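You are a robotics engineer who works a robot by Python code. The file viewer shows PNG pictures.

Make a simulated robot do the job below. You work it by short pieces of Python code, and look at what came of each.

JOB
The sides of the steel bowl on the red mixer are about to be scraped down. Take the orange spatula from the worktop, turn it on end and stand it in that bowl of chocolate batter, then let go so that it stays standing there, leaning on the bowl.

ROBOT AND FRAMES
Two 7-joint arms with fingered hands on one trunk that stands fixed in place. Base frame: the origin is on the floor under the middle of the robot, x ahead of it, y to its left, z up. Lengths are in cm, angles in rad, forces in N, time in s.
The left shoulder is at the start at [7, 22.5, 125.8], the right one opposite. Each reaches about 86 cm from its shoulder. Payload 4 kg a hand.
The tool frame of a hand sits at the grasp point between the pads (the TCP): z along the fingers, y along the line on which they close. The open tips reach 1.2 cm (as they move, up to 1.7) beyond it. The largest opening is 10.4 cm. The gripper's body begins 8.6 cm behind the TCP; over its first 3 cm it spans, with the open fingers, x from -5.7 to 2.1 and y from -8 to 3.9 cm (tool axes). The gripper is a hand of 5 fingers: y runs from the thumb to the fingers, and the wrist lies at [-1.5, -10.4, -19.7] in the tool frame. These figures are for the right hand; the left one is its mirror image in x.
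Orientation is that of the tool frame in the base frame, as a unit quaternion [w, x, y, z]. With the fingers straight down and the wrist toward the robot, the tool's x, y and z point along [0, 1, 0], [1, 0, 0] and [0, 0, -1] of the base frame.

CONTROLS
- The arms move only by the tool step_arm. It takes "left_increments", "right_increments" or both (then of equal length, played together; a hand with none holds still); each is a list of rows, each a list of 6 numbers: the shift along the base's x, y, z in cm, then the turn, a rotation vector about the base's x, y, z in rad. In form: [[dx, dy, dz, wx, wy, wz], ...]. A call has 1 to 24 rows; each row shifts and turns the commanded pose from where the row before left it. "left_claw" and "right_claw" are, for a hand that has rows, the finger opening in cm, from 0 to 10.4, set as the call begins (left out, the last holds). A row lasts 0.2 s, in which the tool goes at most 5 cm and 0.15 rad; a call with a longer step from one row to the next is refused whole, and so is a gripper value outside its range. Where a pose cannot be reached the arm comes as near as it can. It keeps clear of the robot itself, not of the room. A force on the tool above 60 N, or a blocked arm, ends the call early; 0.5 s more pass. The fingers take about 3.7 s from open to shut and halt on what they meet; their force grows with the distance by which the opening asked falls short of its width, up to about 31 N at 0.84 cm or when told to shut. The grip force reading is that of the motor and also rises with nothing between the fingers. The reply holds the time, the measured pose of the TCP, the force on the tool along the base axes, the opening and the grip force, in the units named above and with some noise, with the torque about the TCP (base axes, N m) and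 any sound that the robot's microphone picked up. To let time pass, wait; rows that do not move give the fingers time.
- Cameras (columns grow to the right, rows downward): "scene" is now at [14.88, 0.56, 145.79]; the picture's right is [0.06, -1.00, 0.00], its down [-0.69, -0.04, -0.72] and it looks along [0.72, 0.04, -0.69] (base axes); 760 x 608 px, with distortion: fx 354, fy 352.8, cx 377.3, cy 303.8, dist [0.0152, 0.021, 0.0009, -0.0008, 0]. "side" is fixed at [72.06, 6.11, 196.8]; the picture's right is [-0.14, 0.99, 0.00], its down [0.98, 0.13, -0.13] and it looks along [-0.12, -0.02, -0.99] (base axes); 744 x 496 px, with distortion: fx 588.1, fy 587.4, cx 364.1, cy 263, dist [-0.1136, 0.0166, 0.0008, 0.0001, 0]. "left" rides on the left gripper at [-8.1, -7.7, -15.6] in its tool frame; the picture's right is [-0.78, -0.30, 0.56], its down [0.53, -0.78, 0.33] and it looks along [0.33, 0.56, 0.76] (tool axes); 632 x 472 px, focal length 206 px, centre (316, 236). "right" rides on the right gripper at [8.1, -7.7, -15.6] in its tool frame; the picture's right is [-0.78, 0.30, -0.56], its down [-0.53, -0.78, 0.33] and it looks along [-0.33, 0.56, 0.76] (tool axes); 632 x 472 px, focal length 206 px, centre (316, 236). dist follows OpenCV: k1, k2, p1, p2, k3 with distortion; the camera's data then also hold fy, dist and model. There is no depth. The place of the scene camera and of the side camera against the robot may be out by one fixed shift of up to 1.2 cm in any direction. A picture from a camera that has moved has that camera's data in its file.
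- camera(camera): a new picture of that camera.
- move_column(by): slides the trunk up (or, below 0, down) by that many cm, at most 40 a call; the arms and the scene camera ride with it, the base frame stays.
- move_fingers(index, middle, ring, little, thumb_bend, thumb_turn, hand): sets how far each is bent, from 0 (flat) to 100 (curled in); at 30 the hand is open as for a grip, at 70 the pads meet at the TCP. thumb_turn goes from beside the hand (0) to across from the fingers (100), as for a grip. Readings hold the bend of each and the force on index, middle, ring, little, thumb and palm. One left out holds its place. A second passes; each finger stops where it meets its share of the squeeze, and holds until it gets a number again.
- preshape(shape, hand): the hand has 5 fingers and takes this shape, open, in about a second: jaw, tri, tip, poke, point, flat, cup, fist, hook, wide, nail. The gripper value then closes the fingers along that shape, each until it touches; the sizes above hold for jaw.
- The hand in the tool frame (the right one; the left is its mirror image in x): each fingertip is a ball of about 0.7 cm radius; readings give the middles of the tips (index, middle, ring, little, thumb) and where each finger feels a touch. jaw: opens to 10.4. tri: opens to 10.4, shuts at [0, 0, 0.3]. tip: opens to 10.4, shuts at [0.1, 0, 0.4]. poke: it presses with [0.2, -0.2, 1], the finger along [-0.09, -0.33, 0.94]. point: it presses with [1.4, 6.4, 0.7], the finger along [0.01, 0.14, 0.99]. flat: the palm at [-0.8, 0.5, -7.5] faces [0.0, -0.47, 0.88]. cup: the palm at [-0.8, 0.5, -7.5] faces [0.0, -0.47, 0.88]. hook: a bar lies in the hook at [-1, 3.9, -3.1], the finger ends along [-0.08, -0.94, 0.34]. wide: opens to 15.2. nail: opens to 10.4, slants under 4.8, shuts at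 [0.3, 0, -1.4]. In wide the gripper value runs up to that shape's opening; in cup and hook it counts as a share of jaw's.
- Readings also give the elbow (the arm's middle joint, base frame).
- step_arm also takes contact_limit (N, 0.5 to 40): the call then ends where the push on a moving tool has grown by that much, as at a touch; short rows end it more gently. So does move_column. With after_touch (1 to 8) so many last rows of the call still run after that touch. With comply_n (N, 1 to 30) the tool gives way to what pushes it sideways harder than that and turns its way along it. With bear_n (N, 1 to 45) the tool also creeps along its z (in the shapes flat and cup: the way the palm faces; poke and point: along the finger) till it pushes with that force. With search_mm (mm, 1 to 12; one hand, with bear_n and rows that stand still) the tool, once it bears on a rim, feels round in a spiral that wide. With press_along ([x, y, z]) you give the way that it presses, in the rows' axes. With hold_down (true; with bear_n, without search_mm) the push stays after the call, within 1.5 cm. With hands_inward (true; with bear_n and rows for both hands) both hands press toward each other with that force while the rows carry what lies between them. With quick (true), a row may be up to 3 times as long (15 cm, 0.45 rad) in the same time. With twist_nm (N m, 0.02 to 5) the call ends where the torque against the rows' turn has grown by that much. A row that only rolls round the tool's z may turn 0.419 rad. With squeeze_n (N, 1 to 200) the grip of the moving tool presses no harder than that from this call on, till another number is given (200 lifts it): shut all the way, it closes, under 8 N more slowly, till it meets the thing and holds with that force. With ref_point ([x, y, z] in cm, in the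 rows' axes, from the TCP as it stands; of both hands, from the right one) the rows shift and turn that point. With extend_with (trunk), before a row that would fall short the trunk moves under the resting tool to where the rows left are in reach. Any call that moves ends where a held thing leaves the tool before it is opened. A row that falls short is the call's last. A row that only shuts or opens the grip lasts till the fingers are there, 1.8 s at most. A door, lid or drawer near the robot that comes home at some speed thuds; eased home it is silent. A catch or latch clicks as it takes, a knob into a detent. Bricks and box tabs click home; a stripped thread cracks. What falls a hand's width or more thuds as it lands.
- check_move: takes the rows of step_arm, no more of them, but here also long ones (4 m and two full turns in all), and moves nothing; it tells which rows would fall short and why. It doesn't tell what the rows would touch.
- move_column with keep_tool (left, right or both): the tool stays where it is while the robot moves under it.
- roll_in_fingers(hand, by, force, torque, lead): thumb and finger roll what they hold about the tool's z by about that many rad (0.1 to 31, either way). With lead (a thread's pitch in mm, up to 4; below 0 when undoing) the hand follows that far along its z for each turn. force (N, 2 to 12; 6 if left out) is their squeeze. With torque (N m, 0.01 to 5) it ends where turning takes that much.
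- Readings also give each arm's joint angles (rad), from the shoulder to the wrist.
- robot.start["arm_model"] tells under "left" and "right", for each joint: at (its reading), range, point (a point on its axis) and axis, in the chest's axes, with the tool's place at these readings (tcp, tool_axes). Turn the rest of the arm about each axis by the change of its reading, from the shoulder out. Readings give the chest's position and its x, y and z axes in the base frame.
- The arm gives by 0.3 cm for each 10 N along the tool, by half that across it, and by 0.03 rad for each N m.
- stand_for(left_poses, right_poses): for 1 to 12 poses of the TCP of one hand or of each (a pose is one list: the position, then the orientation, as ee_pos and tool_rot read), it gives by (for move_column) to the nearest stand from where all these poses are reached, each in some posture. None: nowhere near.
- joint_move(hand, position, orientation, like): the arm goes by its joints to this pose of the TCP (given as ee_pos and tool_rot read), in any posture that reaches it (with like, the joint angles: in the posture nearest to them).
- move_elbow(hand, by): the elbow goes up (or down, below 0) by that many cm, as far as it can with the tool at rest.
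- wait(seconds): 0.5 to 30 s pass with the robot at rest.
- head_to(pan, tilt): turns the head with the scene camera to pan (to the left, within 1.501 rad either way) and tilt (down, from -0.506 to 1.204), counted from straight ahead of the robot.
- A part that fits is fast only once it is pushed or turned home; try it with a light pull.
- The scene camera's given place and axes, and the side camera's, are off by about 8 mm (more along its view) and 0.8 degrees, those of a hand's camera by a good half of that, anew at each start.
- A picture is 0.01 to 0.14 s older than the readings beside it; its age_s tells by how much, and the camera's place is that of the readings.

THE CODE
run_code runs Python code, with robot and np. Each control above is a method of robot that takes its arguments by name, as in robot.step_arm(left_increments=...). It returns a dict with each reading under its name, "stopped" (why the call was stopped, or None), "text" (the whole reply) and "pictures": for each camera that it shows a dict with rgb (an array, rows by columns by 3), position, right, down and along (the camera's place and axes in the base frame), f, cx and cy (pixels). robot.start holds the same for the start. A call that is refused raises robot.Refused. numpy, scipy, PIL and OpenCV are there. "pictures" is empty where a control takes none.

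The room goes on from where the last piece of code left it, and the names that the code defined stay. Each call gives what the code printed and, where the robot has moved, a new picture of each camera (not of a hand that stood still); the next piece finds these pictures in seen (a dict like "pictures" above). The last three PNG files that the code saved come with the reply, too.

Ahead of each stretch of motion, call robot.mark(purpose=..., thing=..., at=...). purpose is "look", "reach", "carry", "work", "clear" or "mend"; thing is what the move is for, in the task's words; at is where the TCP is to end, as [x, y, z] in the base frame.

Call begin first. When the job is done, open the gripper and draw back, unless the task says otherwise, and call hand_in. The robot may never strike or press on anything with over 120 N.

Request:
begin()

```text
The code runs in /workdir/runs/start0.
time_s: 0.0
left_ee_pos: [57.03, 24.04, 130.27]
left_tool_rot: [0.0, 0.707, 0.708, 0.0]
left_wrist_force: [-0.2, -0.2, -0.3]
left_torque: [-0.02, -0.01, 0.0]
left_gripper_width: 10.35
left_gripper_force: 0.1
left_shape: jaw
left_bend: [30.0, 30.0, 30.0, 30.0, 30.0, 97.0]
left_finger forces: [0.0, 0.0, 0.0, 0.1, 0.0, 0.1]
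left_fingertips: [[-0.64, 5.8, 0.27], [1.1, 5.84, 0.37], [2.78, 6.03, -0.03], [4.35, 5.65, -1.89], [0.04, -5.89, 0.26]]
left_joint angles: [1.756, 0.789, -1.047, 1.644, 1.26, -1.77, 0.742]
left_elbow: [30.93, 44.46, 131.3]
right_ee_pos: [58.43, -20.37, 128.73]
right_tool_rot: [0.0, 0.707, 0.707, 0.001]
right_wrist_force: [-0.1, -0.1, -1.1]
right_torque: [0.0, 0.01, -0.03]
right_gripper_width: 10.37
right_gripper_force: 0.0
right_shape: jaw
right_bend: [30.0, 30.0, 30.0, 30.0, 30.0, 97.0]
right_finger forces: [0.0, 0.0, 0.0, 0.1, 0.1, 0.1]
right_fingertips: [[0.62, 5.79, 0.25], [-1.09, 5.98, 0.43], [-2.82, 5.82, 0.01], [-4.3, 5.73, -1.94], [-0.03, -5.89, 0.2]]
right_joint angles: [1.709, 0.7, -1.037, 1.634, -1.946, 1.772, -2.349]
right_elbow: [32.93, -42.44, 130.63]
trunk travel left (down, up): [-75.3, 18.7]
chest position: [0.01, 0.01, 125.8]
chest axes: [[1.0, 0.0004, -0.0002], [-0.0004, 1.0, 0.0], [0.0002, 0.0, 1.0]]
head pan, tilt: [0.056, 0.761]
at 0 s; pictures: scene, right, left, side
```

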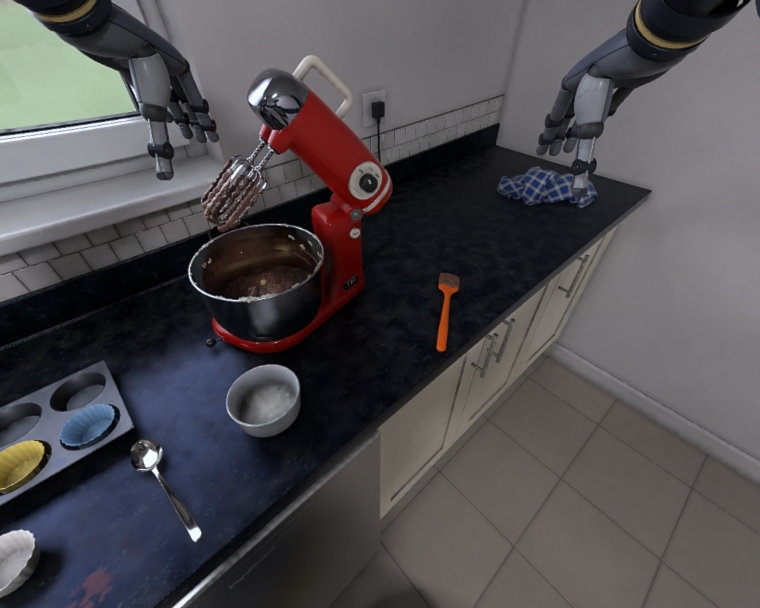

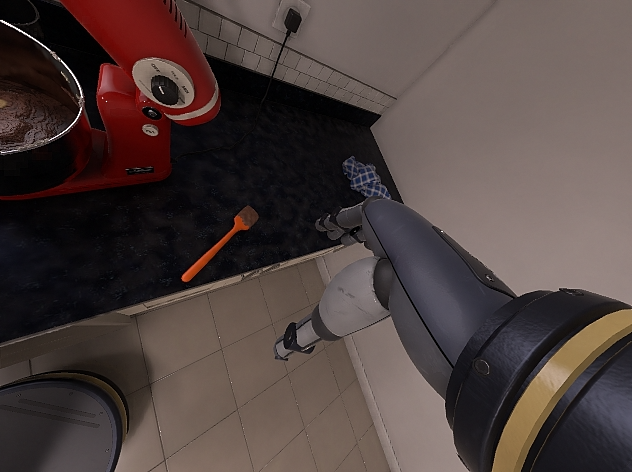

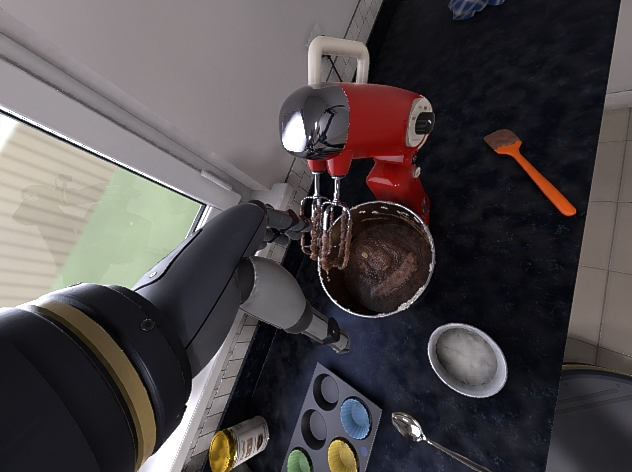

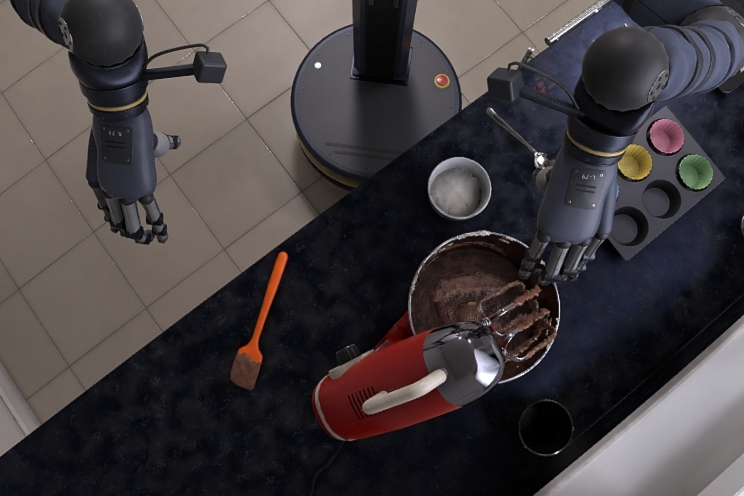

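```python
import cv2, json
from PIL import Image
S=robot.start
print(S.keys())
for k,p in S['pictures'].items():
    print(k,{a:(b if a!='rgb' else b.shape) for a,b in p.items()})
print(S['arm_model'])
P0=S['pictures']
def crop(p,box,s,name):
    im=Image.fromarray(p['rgb']).crop(box); im=im.resize((im.width*s,im.height*s),Image.BICUBIC); im.save(name)
crop(P0['scene'],(170,40,490,380),3,'a.png')
crop(P0['side'],(200,200,600,470),3,'b.png')
crop(P0['left'],(270,20,600,340),3,'c.png')
```

```text
dict_keys(['stopped', 'text', 'time_s', 'left_ee_pos', 'left_tool_rot', 'left_wrist_force', 'left_torque', 'left_gripper_width', 'left_gripper_force', 'left_shape', 'left_bend', 'left_finger forces', 'left_fingertips', 'left_joint angles', 'left_elbow', 'right_ee_pos', 'right_tool_rot', 'right_wrist_force', 'right_torque', 'right_gripper_width', 'right_gripper_force', 'right_shape', 'right_bend', 'right_finger forces', 'right_fingertips', 'right_joint angles', 'right_elbow', 'trunk travel left (down, up)', 'chest position', 'chest axes', 'head pan, tilt', 'pictures', 'arm_model'])
scene {'position': array([ 14.88,   0.56, 145.79]), 'right': array([ 0.0563, -0.9984,  0.    ]), 'down': array([-0.6891, -0.0389, -0.7236]), 'along': array([ 0.7224,  0.0407, -0.6902]), 'f': 354.0, 'cx': 377.3, 'cy': 303.8, 'fy': 352.8, 'dist': array([ 0.0152,  0.021 ,  0.0009, -0.0008,  0.    ]), 'model': 'radial', 'age_s': 0.036, 'rgb': (608, 760, 3)}
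right {'position': array([ 50.57, -12.29, 144.25]), 'right': array([ 0.2997, -0.775 ,  0.5565]), 'down': array([-0.7749, -0.5379, -0.3319]), 'along': array([ 0.5566, -0.3318, -0.7617]), 'f': 206.2, 'cx': 316.0, 'cy': 236.0, 'age_s': 0.032, 'rgb': (472, 632, 3)}
left {'position': array([ 49.17,  15.82, 145.83]), 'right': array([-0.2955, -0.7765, -0.5565]), 'down': array([-0.7789,  0.5332, -0.3302]), 'along': array([ 0.5531,  0.3358, -0.7624]), 'f': 206.2, 'cx': 316.0, 'cy': 236.0, 'age_s': 0.033, 'rgb': (472, 632, 3)}
side {'position': array([ 72.06,   6.11, 196.8 ]), 'right': array([-0.136 ,  0.9907,  0.    ]), 'down': array([ 0.9829,  0.1349, -0.1255]), 'along': array([-0.1243, -0.0171, -0.9921]), 'f': 588.1, 'cx': 364.1, 'cy': 263.0, 'fy': 587.4, 'dist': array([-1.136e-01,  1.660e-02,  8.000e-04,  1.000e-04,  0.000e+00]), 'model': 'radial', 'age_s': 0.087, 'rgb': (496, 744, 3)}
{'left': {'at': [1.75632, 0.78837, -1.04772, 1.64497, 1.2603, -1.76994, 0.74264], 'range': [[-1.15192, 2.96706], [-0.40143, 2.56563], [-2.56563, 2.56563], [0.03491, 2.51327], [-2.86234, 2.86234], [-2.00713, 2.00713], [-3.00197, 3.00197]], 'point': [[6.97, 15.5, 0.01], [6.97, 22.5, 0.01], [13.83, 29.52, 1.3], [30.86, 44.68, 5.52], [36.87, 39.44, 11.75], [46.54, 25.5, 24.25], [49.85, 25.5, 19.86]], 'axis': [[0.0, -1.0, 0.0], [-0.1847, 0.0, 0.9828], [-0.6928, -0.7092, -0.1303], [0.5082, -0.3521, -0.786], [-0.4588, 0.6616, -0.5931], [-0.5388, -0.7379, -0.4064], [-0.6018, -0.0005, 0.7986]], 'slides': [False, False, False, False, False, False, False], 'tcp': [56.99, 24.0, 4.53], 'tool_axes': [[-0.0017, 1.0, -0.0007], [1.0, 0.0017, 0.0], [0.0, -0.0007, -1.0]]}, 'right': {'at': [1.70938, 0.699, -1.03585, 1.63433, -1.94622, 1.77168, -2.34921], 'range': [[-1.15192, 2.96706], [-0.40143, 2.56563], [-2.56563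, 2.56563], [0.03491, 2.51327], [-2.86234, 2.86234], [-2.00713, 2.00713], [-3.00197, 3.00197]], 'point': [[6.97, -15.5, 0.01], [6.97, -22.5, 0.01], [14.48, -28.87, 1.06], [32.95, -42.42, 4.67], [38.77, -36.7, 10.64], [47.81, -21.98, 22.73], [51.12, -21.98, 18.34]], 'axis': [[0.0, -1.0, 0.0], [0.1384, 0.0, -0.9904], [0.7581, -0.6435, 0.1059], [-0.444, -0.3902, 0.8066], [0.4286, 0.6981, 0.5736], [-0.5693, 0.7016, -0.4285], [0.6019, 0.0007, -0.7986]], 'slides': [False, False, False, False, False, False, False], 'tcp': [58.25, -20.47, 3.01], 'tool_axes': [[-0.001, 1.0, 0.0002], [1.0, 0.001, 0.0001], [0.0001, 0.0002, -1.0]]}}
at 0 s; pictures: a.png, b.png, c.png
```

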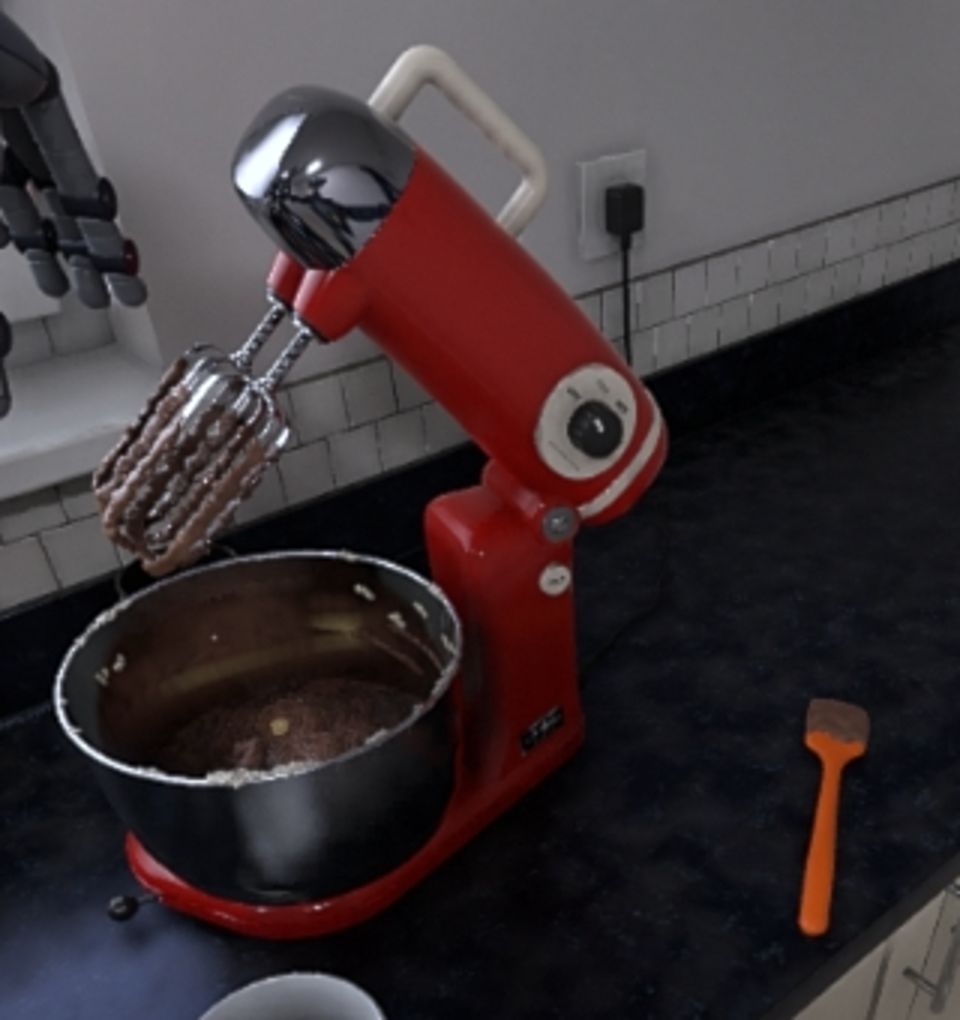

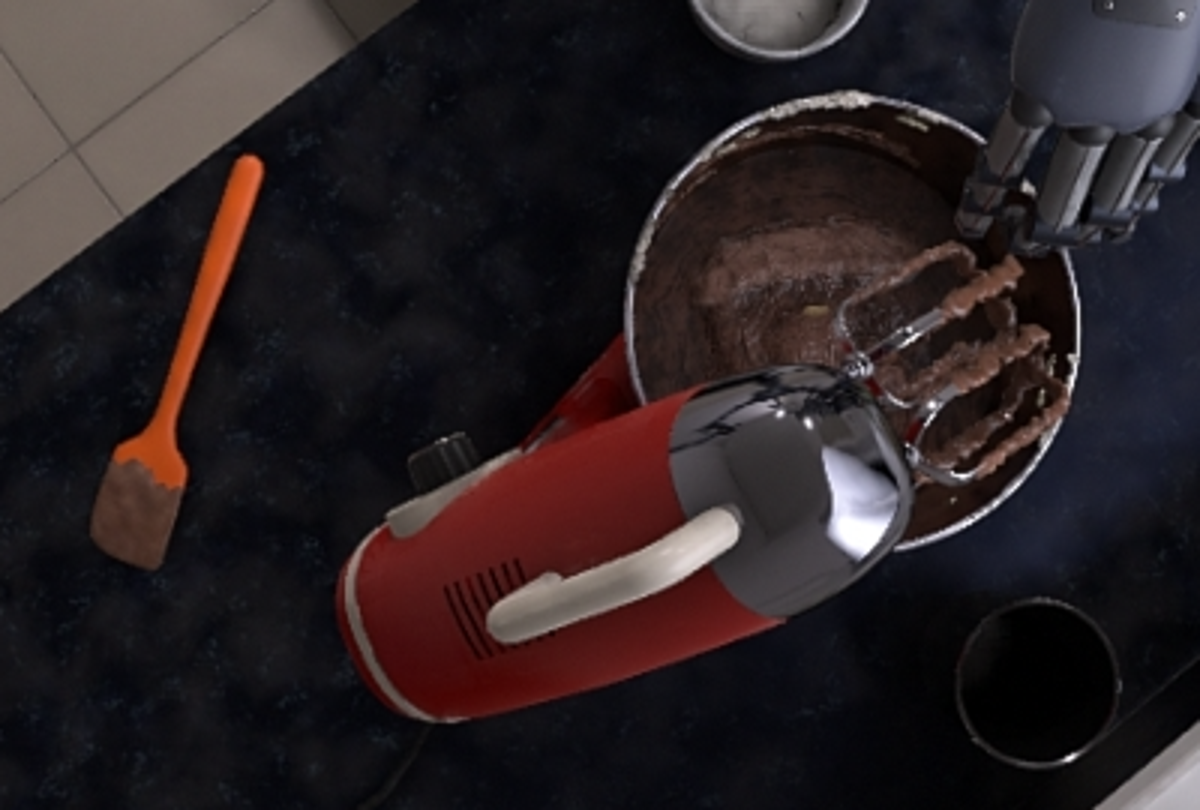

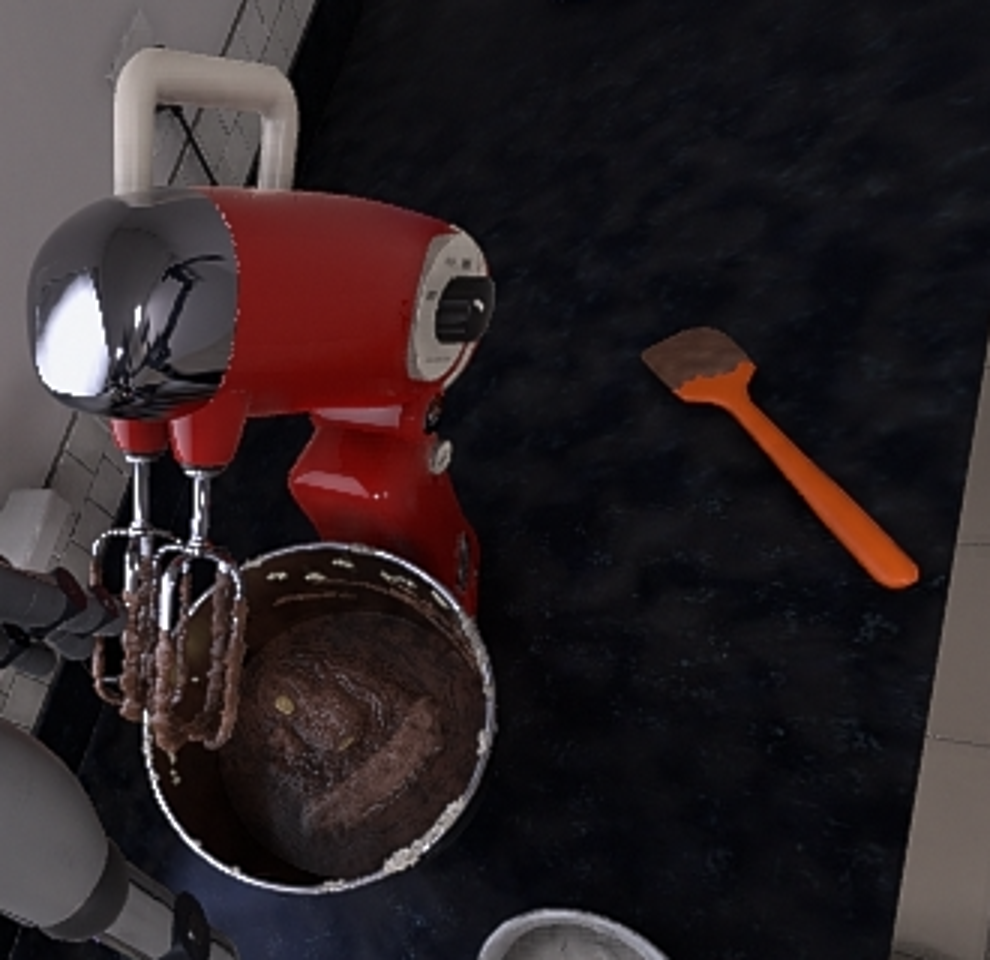

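```python
from scipy.spatial.transform import Rotation as Rot
from scipy.optimize import least_squares
np.set_printoptions(precision=2,suppress=True)
def K(p): return np.array([[p['f'],0,p['cx']],[0,p.get('fy',p['f']),p['cy']],[0,0,1.]])
def Rc(p): return np.array([p['right'],p['down'],p['along']],float)
def ray(p,uv):
    d=p.get('dist',np.zeros(5))
    x=cv2.undistortPoints(np.array([[uv]],float),K(p),np.array(d,float))[0,0]
    v=Rc(p).T@np.array([x[0],x[1],1]); return np.array(p['position'],float),v/np.linalg.norm(v)
def proj(p,X):
    X=np.atleast_2d(np.array(X,float)); c=(X-np.array(p['position']))@Rc(p).T
    return cv2.projectPoints(c,np.zeros(3),np.zeros(3),K(p),np.array(p.get('dist',np.zeros(5)),float))[0][:,0]
def tri(obs):
    A=np.zeros((3,3));b=np.zeros(3);rs=[ray(p,uv) for p,uv in obs]
    for o,v in rs:
        M=np.eye(3)-np.outer(v,v);A+=M;b+=M@o
    X=np.linalg.solve(A,b)
    return X,np.array([np.linalg.norm(np.cross(X-o,v)) for o,v in rs])
def onz(p,uv,z):
    o,v=ray(p,uv);return o+v*(z-o[2])/v[2]
def zoom(p,box,s,gain=1.0):
    a=np.clip(255*(p['rgb']/255.)**(1/gain),0,255).astype(np.uint8)
    im=Image.fromarray(a).crop(box); return im.resize((im.width*s,im.height*s),Image.BICUBIC)
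def tile(ims,name):
    W=sum(i.width for i in ims);H=max(i.height for i in ims);o=Image.new('RGB',(W,H));x=0
    for i in ims:o.paste(i,(x,0));x+=i.width
    o.save(name)
tile([zoom(P0['scene'],(420,260,480,360),8,1.4),zoom(P0['side'],(220,240,300,400),6,1.4)],'a.png')
tile([zoom(P0['right'],(170,195,270,295),8,1.4)],'b.png')
tile([zoom(P0['left'],(475,120,585,225),8,1.4)],'c.png')
```

```text
at 0 s; pictures: a.png, b.png, c.png
```

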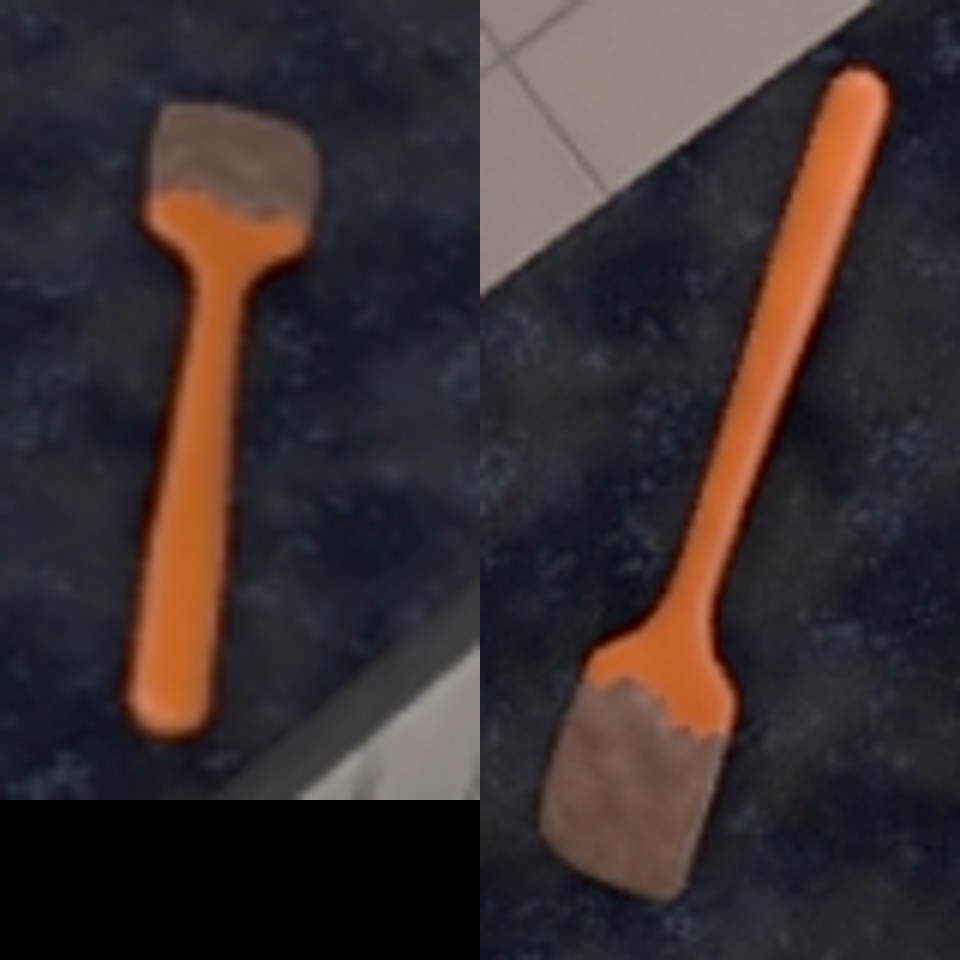

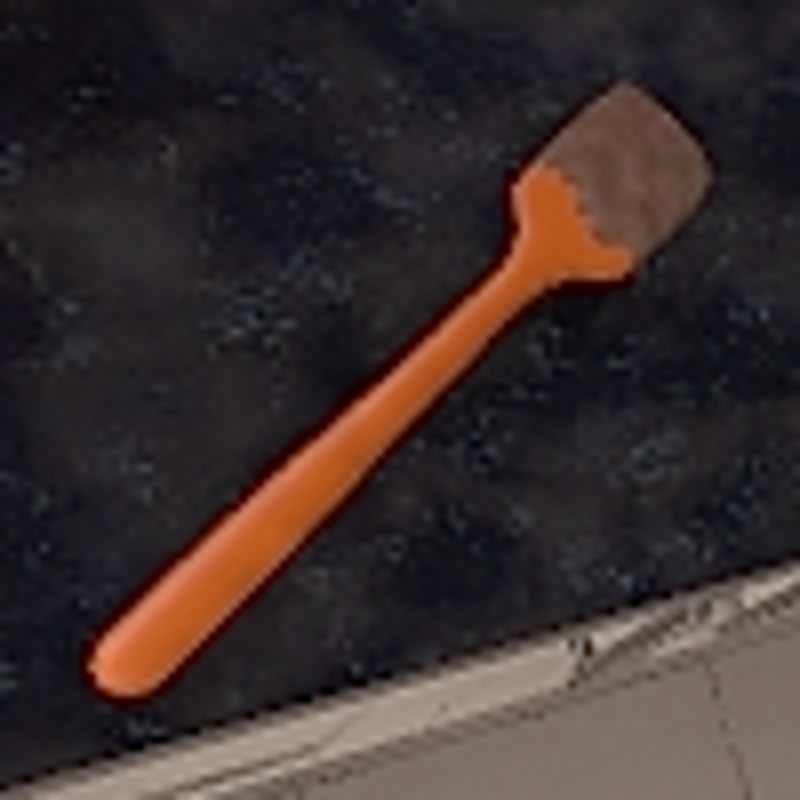

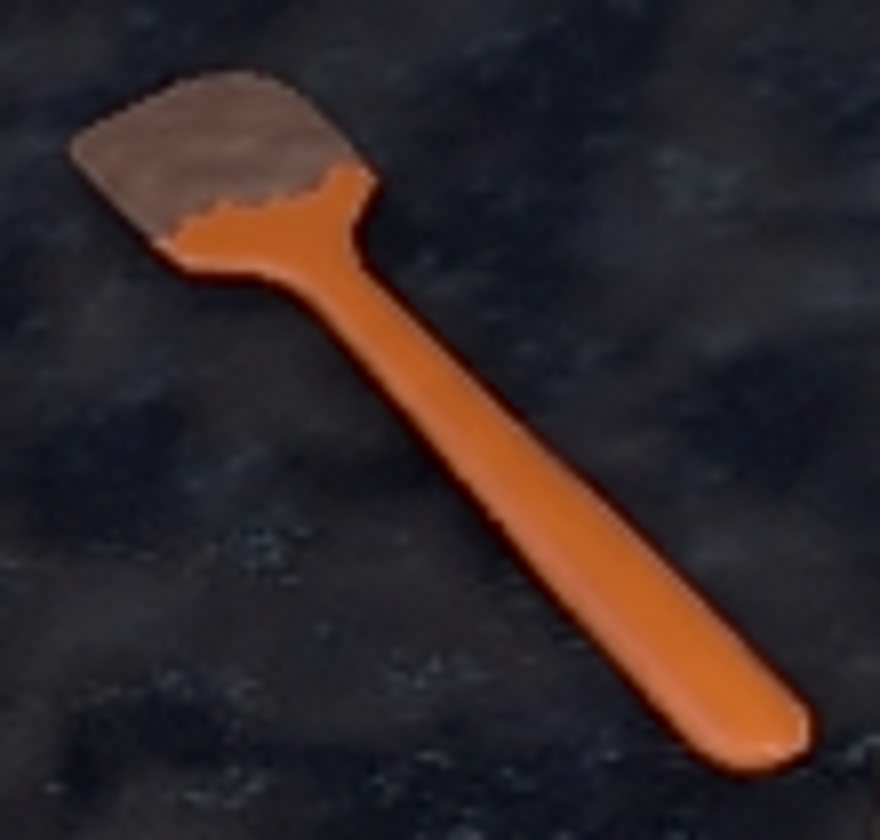

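```python
sc,sd,ri,le=[P0[k] for k in('scene','side','right','left')]
f_sc=lambda x,y:(420+x/8,260+y/8); f_sd=lambda x,y:(220+(x-480)/6,240+y/6)
f_ri=lambda x,y:(170+x/8,195+y/8); f_le=lambda x,y:(475+x/8,120+y/8)
pts={'hend':[f_sc(168,735),f_sd(863,68),f_ri(105,688),f_le(790,755)],
'corner':[f_sc(163,104),f_sd(678,899),f_ri(625,80),f_le(70,150)],
'shL':[f_sc(148,205),f_sd(731,730),f_ri(530,168),f_le(157,242)],
'shR':[f_sc(308,222),f_sd(585,680),f_ri(636,258),f_le(365,168)],
'neck':[f_sc(220,280),f_sd(689,605),f_ri(525,273),f_le(333,278)]}
for k,v in pts.items():
    ob=list(zip([sc,sd,ri,le],v))
    print(k,*tri(ob),'| hands',*tri(ob[2:]),'| fixed',*tri(ob[:2]))
# butter spot
a=lambda x,y:(170+x/3,40+y/3); b=lambda x,y:(200+x/3,200+y/3); c=lambda x,y:(270+x/3,20+y/3)
print('spot',*tri([(sc,a(279,726)),(sd,b(817,311)),(le,c(285,705))]))
rim={'scene':[a(*q) for q in [(57,695),(85,632),(150,587),(250,558),(330,555),(410,575),(458,625),(450,672),(400,727),(320,765),(180,780),(100,758),(68,728)]],
'side':[b(*q) for q in [(628,320),(640,245),(680,175),(750,120),(830,98),(900,105),(970,133),(1075,290),(1075,360),(1050,440),(1000,500),(940,535),(900,546),(640,400)]],
'left':[c(*q) for q in [(320,546),(400,563),(460,615),(490,700),(478,780),(420,850),(330,888),(250,880),(180,830),(148,750),(250,563)]]}
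def res(x,keys):
    r=[]
    for k in keys:
        for uv in rim[k]:
            X=onz(P0[k],uv,x[2]); r.append(np.hypot(*(X[:2]-x[:2]))-x[3])
    return r
for keys in(['scene','side','left'],['scene','side'],['scene','left'],['side','left']):
    s=least_squares(res,[65,25,105,11],args=(keys,));print(keys,s.x,np.std(s.fun))
zoom(ri,(0,0,240,220),4,1.6).save('a.png')
zoom(sc,(180,140,380,370),5,1.7).save('b.png')
zoom(le,(290,170,450,330),6,1.7).save('c.png')
```

```text
hend [ 58.97 -10.02  91.85] [0.75 0.39 0.15 0.4 ] | hands [ 59.08 -10.1   92.4 ] [0.06 0.06] | fixed [58.77 -9.86 91.66] [0.52 0.52]
corner [ 84.06 -11.87  91.48] [0.85 0.27 0.36 0.36] | hands [ 83.93 -12.05  91.98] [0.16 0.16] | fixed [ 84.07 -11.65  91.13] [0.54 0.54]
shL [ 79.04 -11.    91.8 ] [0.86 0.32 0.23 0.5 ] | hands [ 79.08 -11.18  92.27] [0.11 0.11] | fixed [ 78.9  -10.8   91.42] [0.53 0.53]
shR [ 78.04 -15.47  91.93] [0.72 0.3  0.34 0.31] | hands [ 77.94 -15.59  92.27] [0.23 0.23] | fixed [ 78.06 -15.31  91.7 ] [0.51 0.51]
neck [ 75.46 -12.76  91.93] [0.79 0.29 0.31 0.31] | hands [ 75.42 -12.92  92.32] [0.13 0.13] | fixed [ 75.42 -12.56  91.66] [0.52 0.52]
spot [ 65.38  23.93 103.92] [1.57 1.75 2.34]
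['scene', 'side', 'left'] [ 65.18  23.86 108.3   11.37] 0.44237064148482974
['scene', 'side'] [ 64.89  24.03 108.34  11.37] 0.368657570513969
['scene', 'left'] [ 65.63  24.23 107.9   11.48] 0.4865776356709094
['side', 'left'] [ 65.3   23.39 109.15  11.24] 0.15494144718108854
at 0 s; pictures: a.png, b.png, c.png
```

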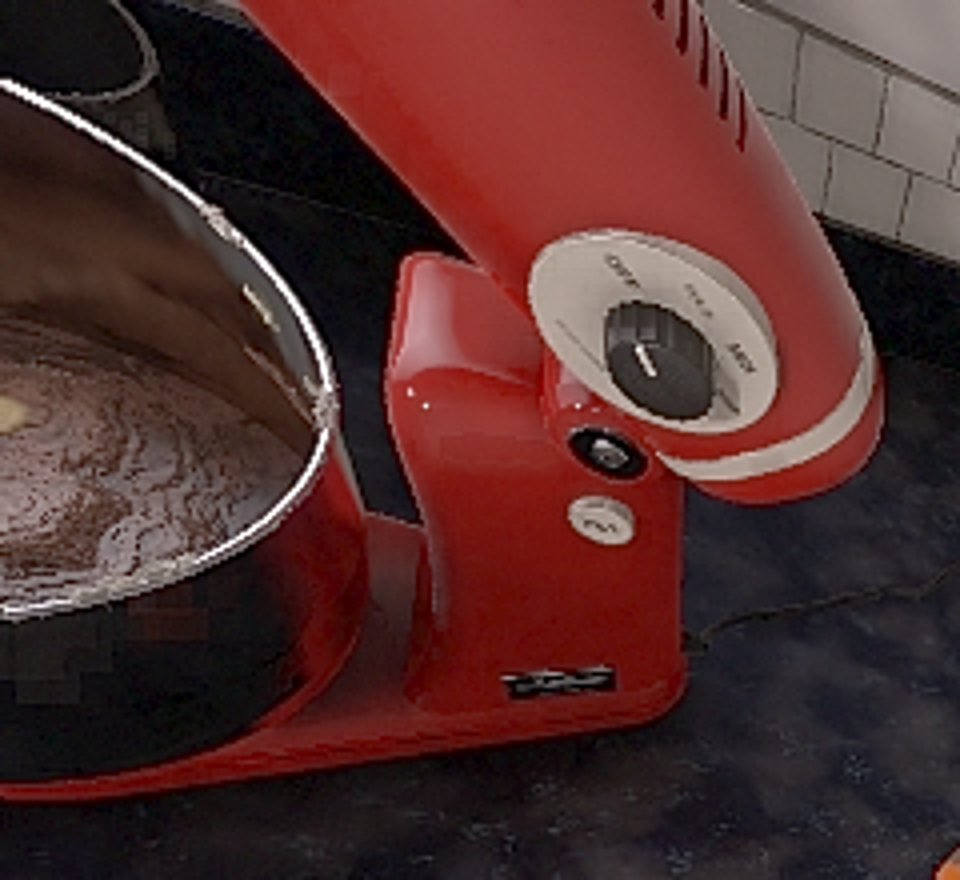

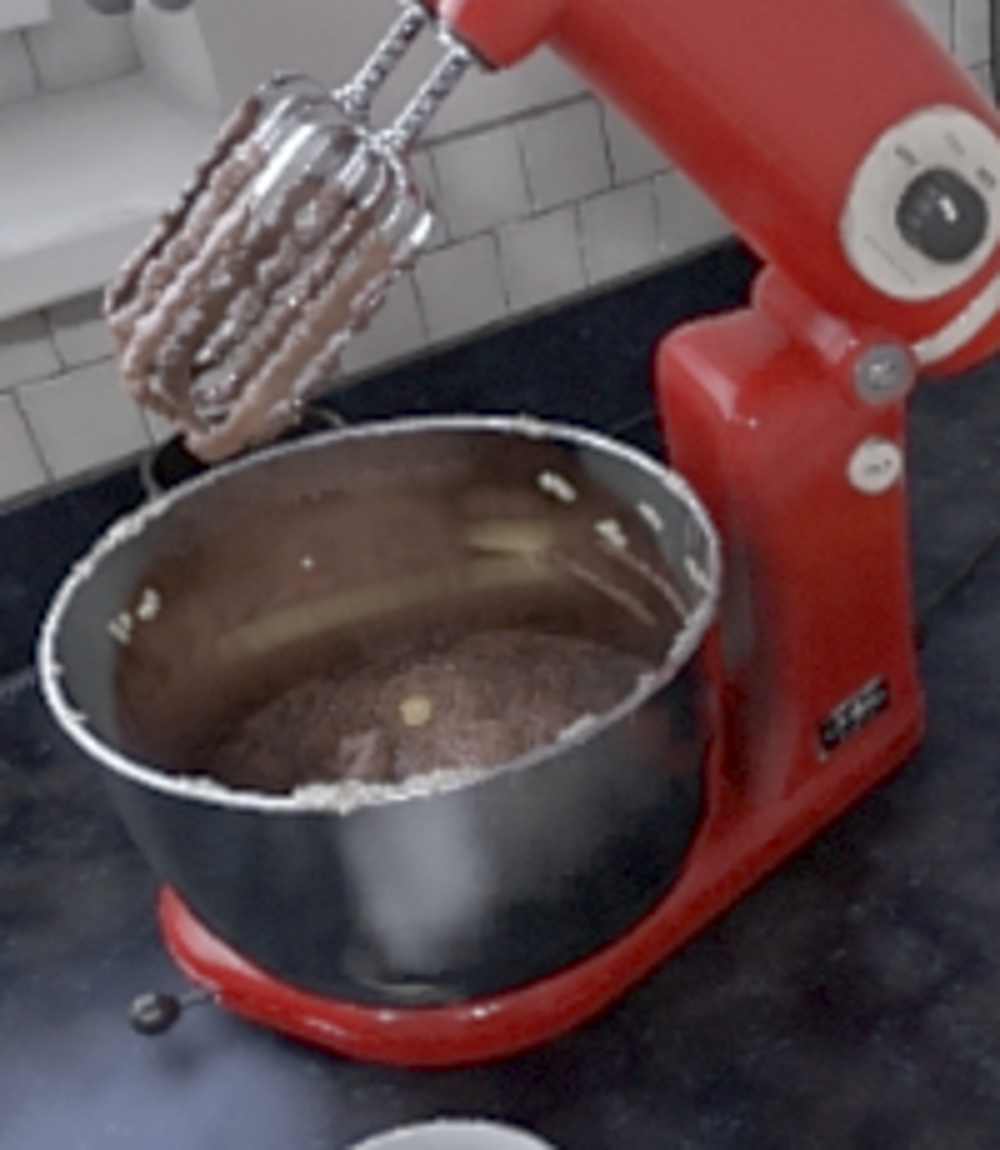

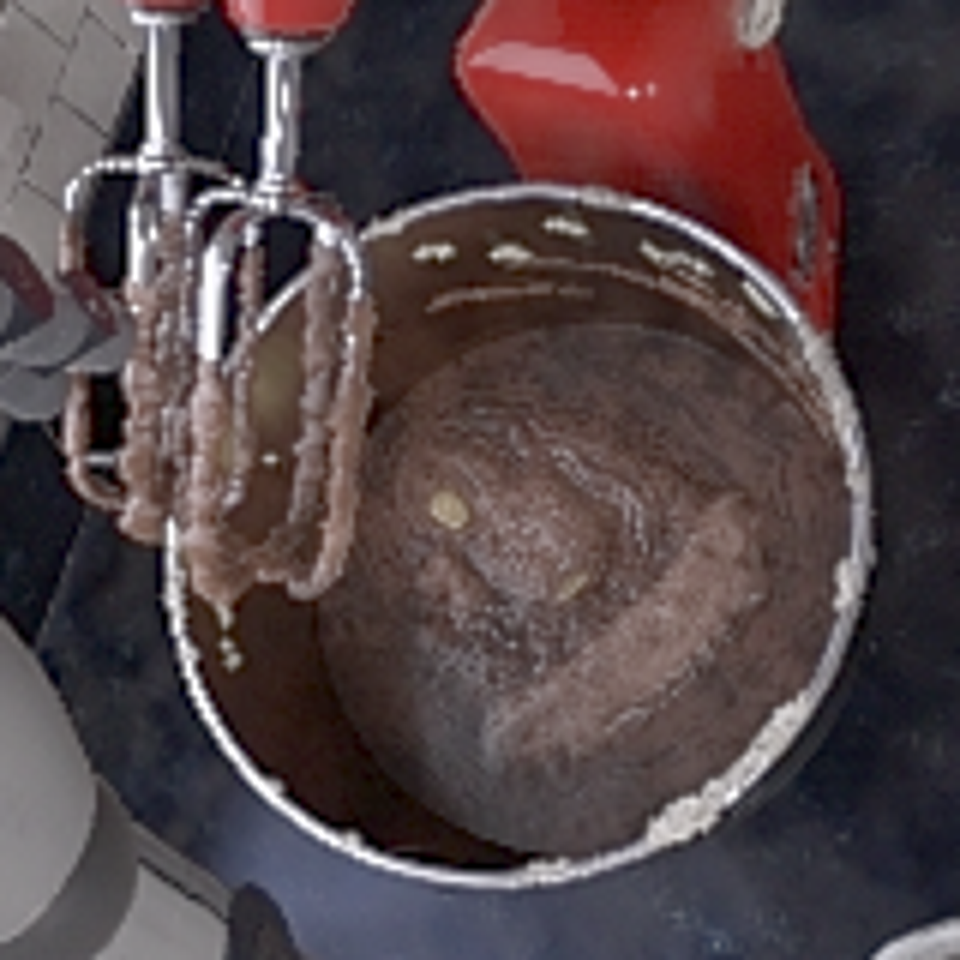

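```python
A5=lambda x,y:(180+x/5,140+y/5); R4=lambda x,y:(x/4,y/4); L6=lambda x,y:(290+x/6,170+y/6)
names=['scene','side','right','left']
F={k:dict(zip(names,v)) for k,v in pts.items()}
F['tilt']={'scene':A5(875,465),'right':R4(602,521),'left':c(440,457)}
F['hinge']={'scene':A5(880,372),'right':R4(607,453),'left':c(434,413)}
F['knob']={'scene':A5(947,208),'right':R4(645,360),'left':c(479,305)}
F['spot1']={'scene':A5(415,711),'left':L6(448,511),'right':R4(5,413)}
F['spot2']={'side':b(817,311),'left':L6(572,586)}
F['label']={'scene':A5(855,718),'right':R4(560,683),'left':L6(803,228)}
F['beatN']={'scene':A5(388,148),'left':L6(277,195),'side':b(857,366)}
F['beatF']={'scene':A5(347,105),'left':L6(160,158),'side':b(912,455)}
F['crumb']={'scene':A5(557,487),'left':L6(434,251),'right':R4(260,305)}
rim['right']=[R4(*q) for q in[(5,85),(100,135),(180,192),(270,285),(320,365),(315,465),(260,522),(190,562),(20,610)]]
fk=list(F)
def adj(p,e):
    q=dict(p);R=Rot.from_rotvec(e[3:]).as_matrix()
    q['position']=np.array(p['position'])+e[:3]
    for k in('right','down','along'):q[k]=R@np.array(p[k])
    return q
def resB(x):
    C={n:adj(P0[n],x[6*i:6*i+6]) for i,n in enumerate(names)}
    r=[]
    for i,n in enumerate(names):
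        s=(0.7,0.009) if i<2 else (0.3,0.005)
        r+=list(x[6*i:6*i+3]/s[0])+list(x[6*i+3:6*i+6]/s[1])
    bw=x[24:28]
    for n in rim:
        for uv in rim[n]:
            X=onz(C[n],uv,bw[2]); r.append((np.hypot(*(X[:2]-bw[:2]))-bw[3])/0.15)
    for j,k in enumerate(fk):
        X=x[28+3*j:31+3*j]
        for n,uv in F[k].items(): r+=list((proj(C[n],X)[0]-uv)/0.6)
    return np.array(r)
x0=np.r_[np.zeros(24),65,24,108.5,11.3,np.concatenate([tri([(P0[n],uv) for n,uv in F[k].items()])[0] for k in fk])]
sB=least_squares(resB,x0,loss='soft_l1');x=sB.x
E={n:x[6*i:6*i+6] for i,n in enumerate(names)}
C={n:adj(P0[n],E[n]) for n in names}
for n in names:print(n,E[n][:3],np.degrees(E[n][3:]))
bowl=x[24:28];print('bowl',bowl,'rms',np.sqrt(np.mean(sB.fun**2)))
X3={k:x[28+3*j:31+3*j] for j,k in enumerate(fk)}
for k in fk:print(k,X3[k])
# batter edge
be=[('left',L6(*q)) for q in[(600,325),(480,347),(400,400),(320,600),(360,720),(450,810),(720,360),(800,440)]]+[('scene',A5(*q)) for q in[(500,630),(400,655),(300,690),(620,650)]]
s=least_squares(lambda v:[np.hypot(*(onz(C[n],uv,v[0])[:2]-bowl[:2]))-v[1] for n,uv in be],[100,10]);print('batter',s.x,s.fun)
print('beater tip',tri([(C['scene'],A5(205,455)),(C['left'],L6(310,595))]))
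print('nose',tri([(C['scene'],a(315,170)),(C['left'],c(130,305)),(C['side'],b(790,490))]))
print('sugar',tri([(C['scene'],(263.5,395)),(C['left'],(468,360)),(C['side'],(460,188))]))
for q in [(430,1066),(250,1030),(600,1020),(900,765)]: print('base edge',onz(C['scene'],A5(*q),91.2))
print('handle w',np.linalg.norm(onz(C['side'],f_sd(815,120),92)-onz(C['side'],f_sd(880,140),92)))
```

```text
scene [ 0.16 -0.68 -0.07] [ 0.01 -0.44 -0.33]
side [ 0.03  0.37 -0.24] [-0.21 -0.12 -0.28]
right [ 0.19 -0.02 -0.11] [-0.02  0.13 -0.19]
left [-0.26  0.05  0.19] [-0.07 -0.11  0.21]
bowl [ 65.47  23.57 108.59  11.34] rms 0.5422334581279936
hend [ 59.06 -10.21  92.25]
corner [ 84.1  -12.13  91.84]
shL [ 79.04 -11.24  92.15]
shR [ 78.08 -15.72  92.33]
neck [ 75.5 -13.   92.3]
tilt [ 75.69   7.38 107.8 ]
hinge [ 75.68   6.95 111.94]
knob [ 73.91   4.19 119.26]
spot1 [70.02 26.19 99.01]
spot2 [64.51 23.16 99.54]
label [73.93  8.77 96.1 ]
beatN [ 68.41  21.07 123.22]
beatF [ 71.82  23.53 123.17]
crumb [ 76.19  20.58 106.11]
batter [98.8  10.12] [ 0.22  0.29  0.28  0.   -0.28 -0.26  0.07 -0.23  0.34 -0.56 -0.26  0.38]
beater tip (array([ 62.3 ,  26.91, 115.83]), array([0.07, 0.07]))
nose (array([ 73.51,  17.47, 131.94]), array([0.43, 0.29, 0.18]))
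sugar (array([44.53, 19.  , 97.65]), array([0.04, 0.33, 0.3 ]))
base edge [57.78 23.79 91.2 ]
base edge [59.25 31.41 91.2 ]
base edge [60.43 17.67 91.2 ]
base edge [76.47  7.   91.2 ]
handle w 2.059313222807362
at 0 s; pictures: none, as the robot has not moved
```

```python
AM=S['arm_model']['right']
lo,hi=np.array(AM['range']).T
def fkin(q,chest=np.array([0,0,125.8])):
    R=np.eye(3);t=np.zeros(3);pts_=[]
    for i in range(7):
        p=np.array(AM['point'][i]);Ri=Rot.from_rotvec(np.array(AM['axis'][i])*(q[i]-AM['at'][i])).as_matrix()
        pts_.append(R@p+t+chest)
        t=R@(p-Ri@p)+t;R=R@Ri
    return R@np.array(AM['tcp'])+t+chest,R@np.array(AM['tool_axes']).T,np.array(pts_)
def ik(p,R,q0,chest=np.array([0,0,125.8])):
    def r(q):
        a_,b_,_=fkin(q,chest);return np.r_[(a_-p),30*Rot.from_matrix(b_@R.T).as_rotvec(),0.3*(q-q0)]
    s=least_squares(r,np.clip(q0,lo+.011,hi-.011),bounds=(lo+.01,hi-.01));return s.x,np.linalg.norm(s.fun[:6])
def q2R(q):return Rot.from_quat([q[1],q[2],q[3],q[0]]).as_matrix()
def R2q(R):q=Rot.from_matrix(R).as_quat();return [q[3],q[0],q[1],q[2]]
def unit(v):v=np.array(v,float);return v/np.linalg.norm(v)
def rows_of(poses):
    return [list(map(float,np.r_[b_[0]-a_[0],Rot.from_matrix(b_[1]@a_[1].T).as_rotvec()])) for a_,b_ in zip(poses[:-1],poses[1:])]
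def slerp(Ra,Rb,t):return Rot.from_rotvec(t*Rot.from_matrix(Rb@Ra.T).as_rotvec()).as_matrix()@Ra
d=X3['neck']-X3['hend'];d[2]=0;d=unit(d);print(d)
def Rgrasp(d):
    x_=-d;z_=np.array([0,0,-1.]);return np.c_[x_,np.cross(z_,x_),z_]
Rg=Rgrasp(d);pg=X3['hend']+3.2*d;pg[2]=92.6
up=np.array([0,0,1.])
def stand(az,th,h=108.6,Lr=7.4):
    u=np.array([np.cos(az),np.sin(az),0]);x_=np.cos(th)*up+np.sin(th)*u;z_=-np.cos(th)*u+np.sin(th)*up
    return np.r_[bowl[:2],h]+10.6*u+Lr*x_,np.c_[x_,np.cross(z_,x_),z_]
p0=np.array(S['right_ee_pos']);R0=q2R(S['right_tool_rot'])
def follow(way,q,chest=np.array([0,0,125.8]),n=6):
    for A,B in zip(way[:-1],way[1:]):
        em=0
        for t in np.linspace(0,1,n+1)[1:]:
            q,e=ik(A[0]+(B[0]-A[0])*t,slerp(A[1],B[1],t),q,chest);em=max(e,em)
        P=fkin(q,chest)[2];print(' ',B[0],q,round(em,2),'elb',P[3],'wr',P[5])
for azd in(-140,-120):
    ps,Rs=stand(np.radians(azd),np.radians(20))
    way=[(p0,R0),(pg+10*up,Rg),(pg,Rg),(pg+10*up,Rg),(ps+16*up,Rs),(ps,Rs)]
    print(azd);follow(way,np.array(S['right_joint angles']))
    print(robot.check_move(right_increments=rows_of(way))['text'])
```

```text
[ 0.99 -0.17  0.  ]
-140
  [ 62.22 -10.74 102.6 ] [ 2.09  0.43 -2.56  1.78 -1.65  0.06 -2.99] 12.09 elb [ 34.28 -35.18 139.48] wr [ 49.5  -17.84 118.68]
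  [ 62.22 -10.74  92.6 ] [ 1.74  0.35 -2.56  1.17 -2.85 -0.61 -1.86] 11.74 elb [ 38.24 -32.67 129.32] wr [ 60.17 -23.02 109.55]
  [ 62.22 -10.74 102.6 ] [ 1.92  0.38 -2.56  1.24 -2.85 -0.7  -1.76] 6.97 elb [ 36.73 -33.6  135.02] wr [ 60.8  -23.17 118.39]
  [ 55.41  15.13 131.55] [ 1.66 -0.05 -1.72  1.75 -0.19 -1.81 -2.82] 0.02 elb [ 39.72 -18.73 128.43] wr [ 34.89  11.54 123.4 ]
  [ 55.41  15.13 115.55] [ 1.4  -0.12 -1.98  1.59 -0.39 -1.84 -2.6 ] 0.0 elb [ 38.9  -16.85 119.33] wr [ 34.89  11.54 107.4 ]
right hand would fall short: row 1, 2, 3, 4, 5 (row 1: joint 7 at its end (1 is at the shoulder); short by 13.8 cm and 0.681 rad; another posture of the arm reaches the last pose; with extend_with the robot looks for a place from which the rows are in reach)
right fingertips at the last pose, as now bent (base frame): [[59.0, 10.7, 116.2], [59.6, 11.0, 114.7], [59.8, 11.1, 112.9], [58.7, 10.5, 110.9], [51.6, 19.7, 115.6]]
-120
  [ 62.22 -10.74 102.6 ] [ 2.09  0.43 -2.56  1.78 -1.65  0.06 -2.99] 12.09 elb [ 34.28 -35.18 139.48] wr [ 49.5  -17.84 118.68]
  [ 62.22 -10.74  92.6 ] [ 1.74  0.35 -2.56  1.17 -2.85 -0.61 -1.86] 11.74 elb [ 38.24 -32.67 129.32] wr [ 60.17 -23.02 109.55]
  [ 62.22 -10.74 102.6 ] [ 1.92  0.38 -2.56  1.24 -2.85 -0.7  -1.76] 6.97 elb [ 36.73 -33.6  135.02] wr [ 60.8  -23.17 118.39]
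  [ 58.9   12.2  131.55] [ 1.79  0.22 -1.87  1.85 -0.24 -1.32 -2.53] 0.02 elb [ 38.95 -27.91 132.23] wr [ 40.85   1.81 123.4 ]
  [ 58.9   12.2  115.55] [ 1.5   0.14 -2.07  1.69 -0.55 -1.42 -2.35] 0.0 elb [ 39.74 -25.34 122.45] wr [ 40.85   1.81 107.4 ]
right hand would fall short: row 1, 2, 3, 4, 5 (row 1: joint 7 at its end (1 is at the shoulder); short by 13.8 cm and 0.681 rad; another posture of the arm reaches the last pose; with extend_with the robot looks for a place from which the rows are in reach)
right fingertips at the last pose, as now bent (base frame): [[63.8, 9.3, 116.2], [64.2, 9.8, 114.7], [64.3, 10.0, 112.9], [63.5, 9.0, 110.9], [53.7, 15.2, 115.6]]
at 0 s; pictures: scene, side
```

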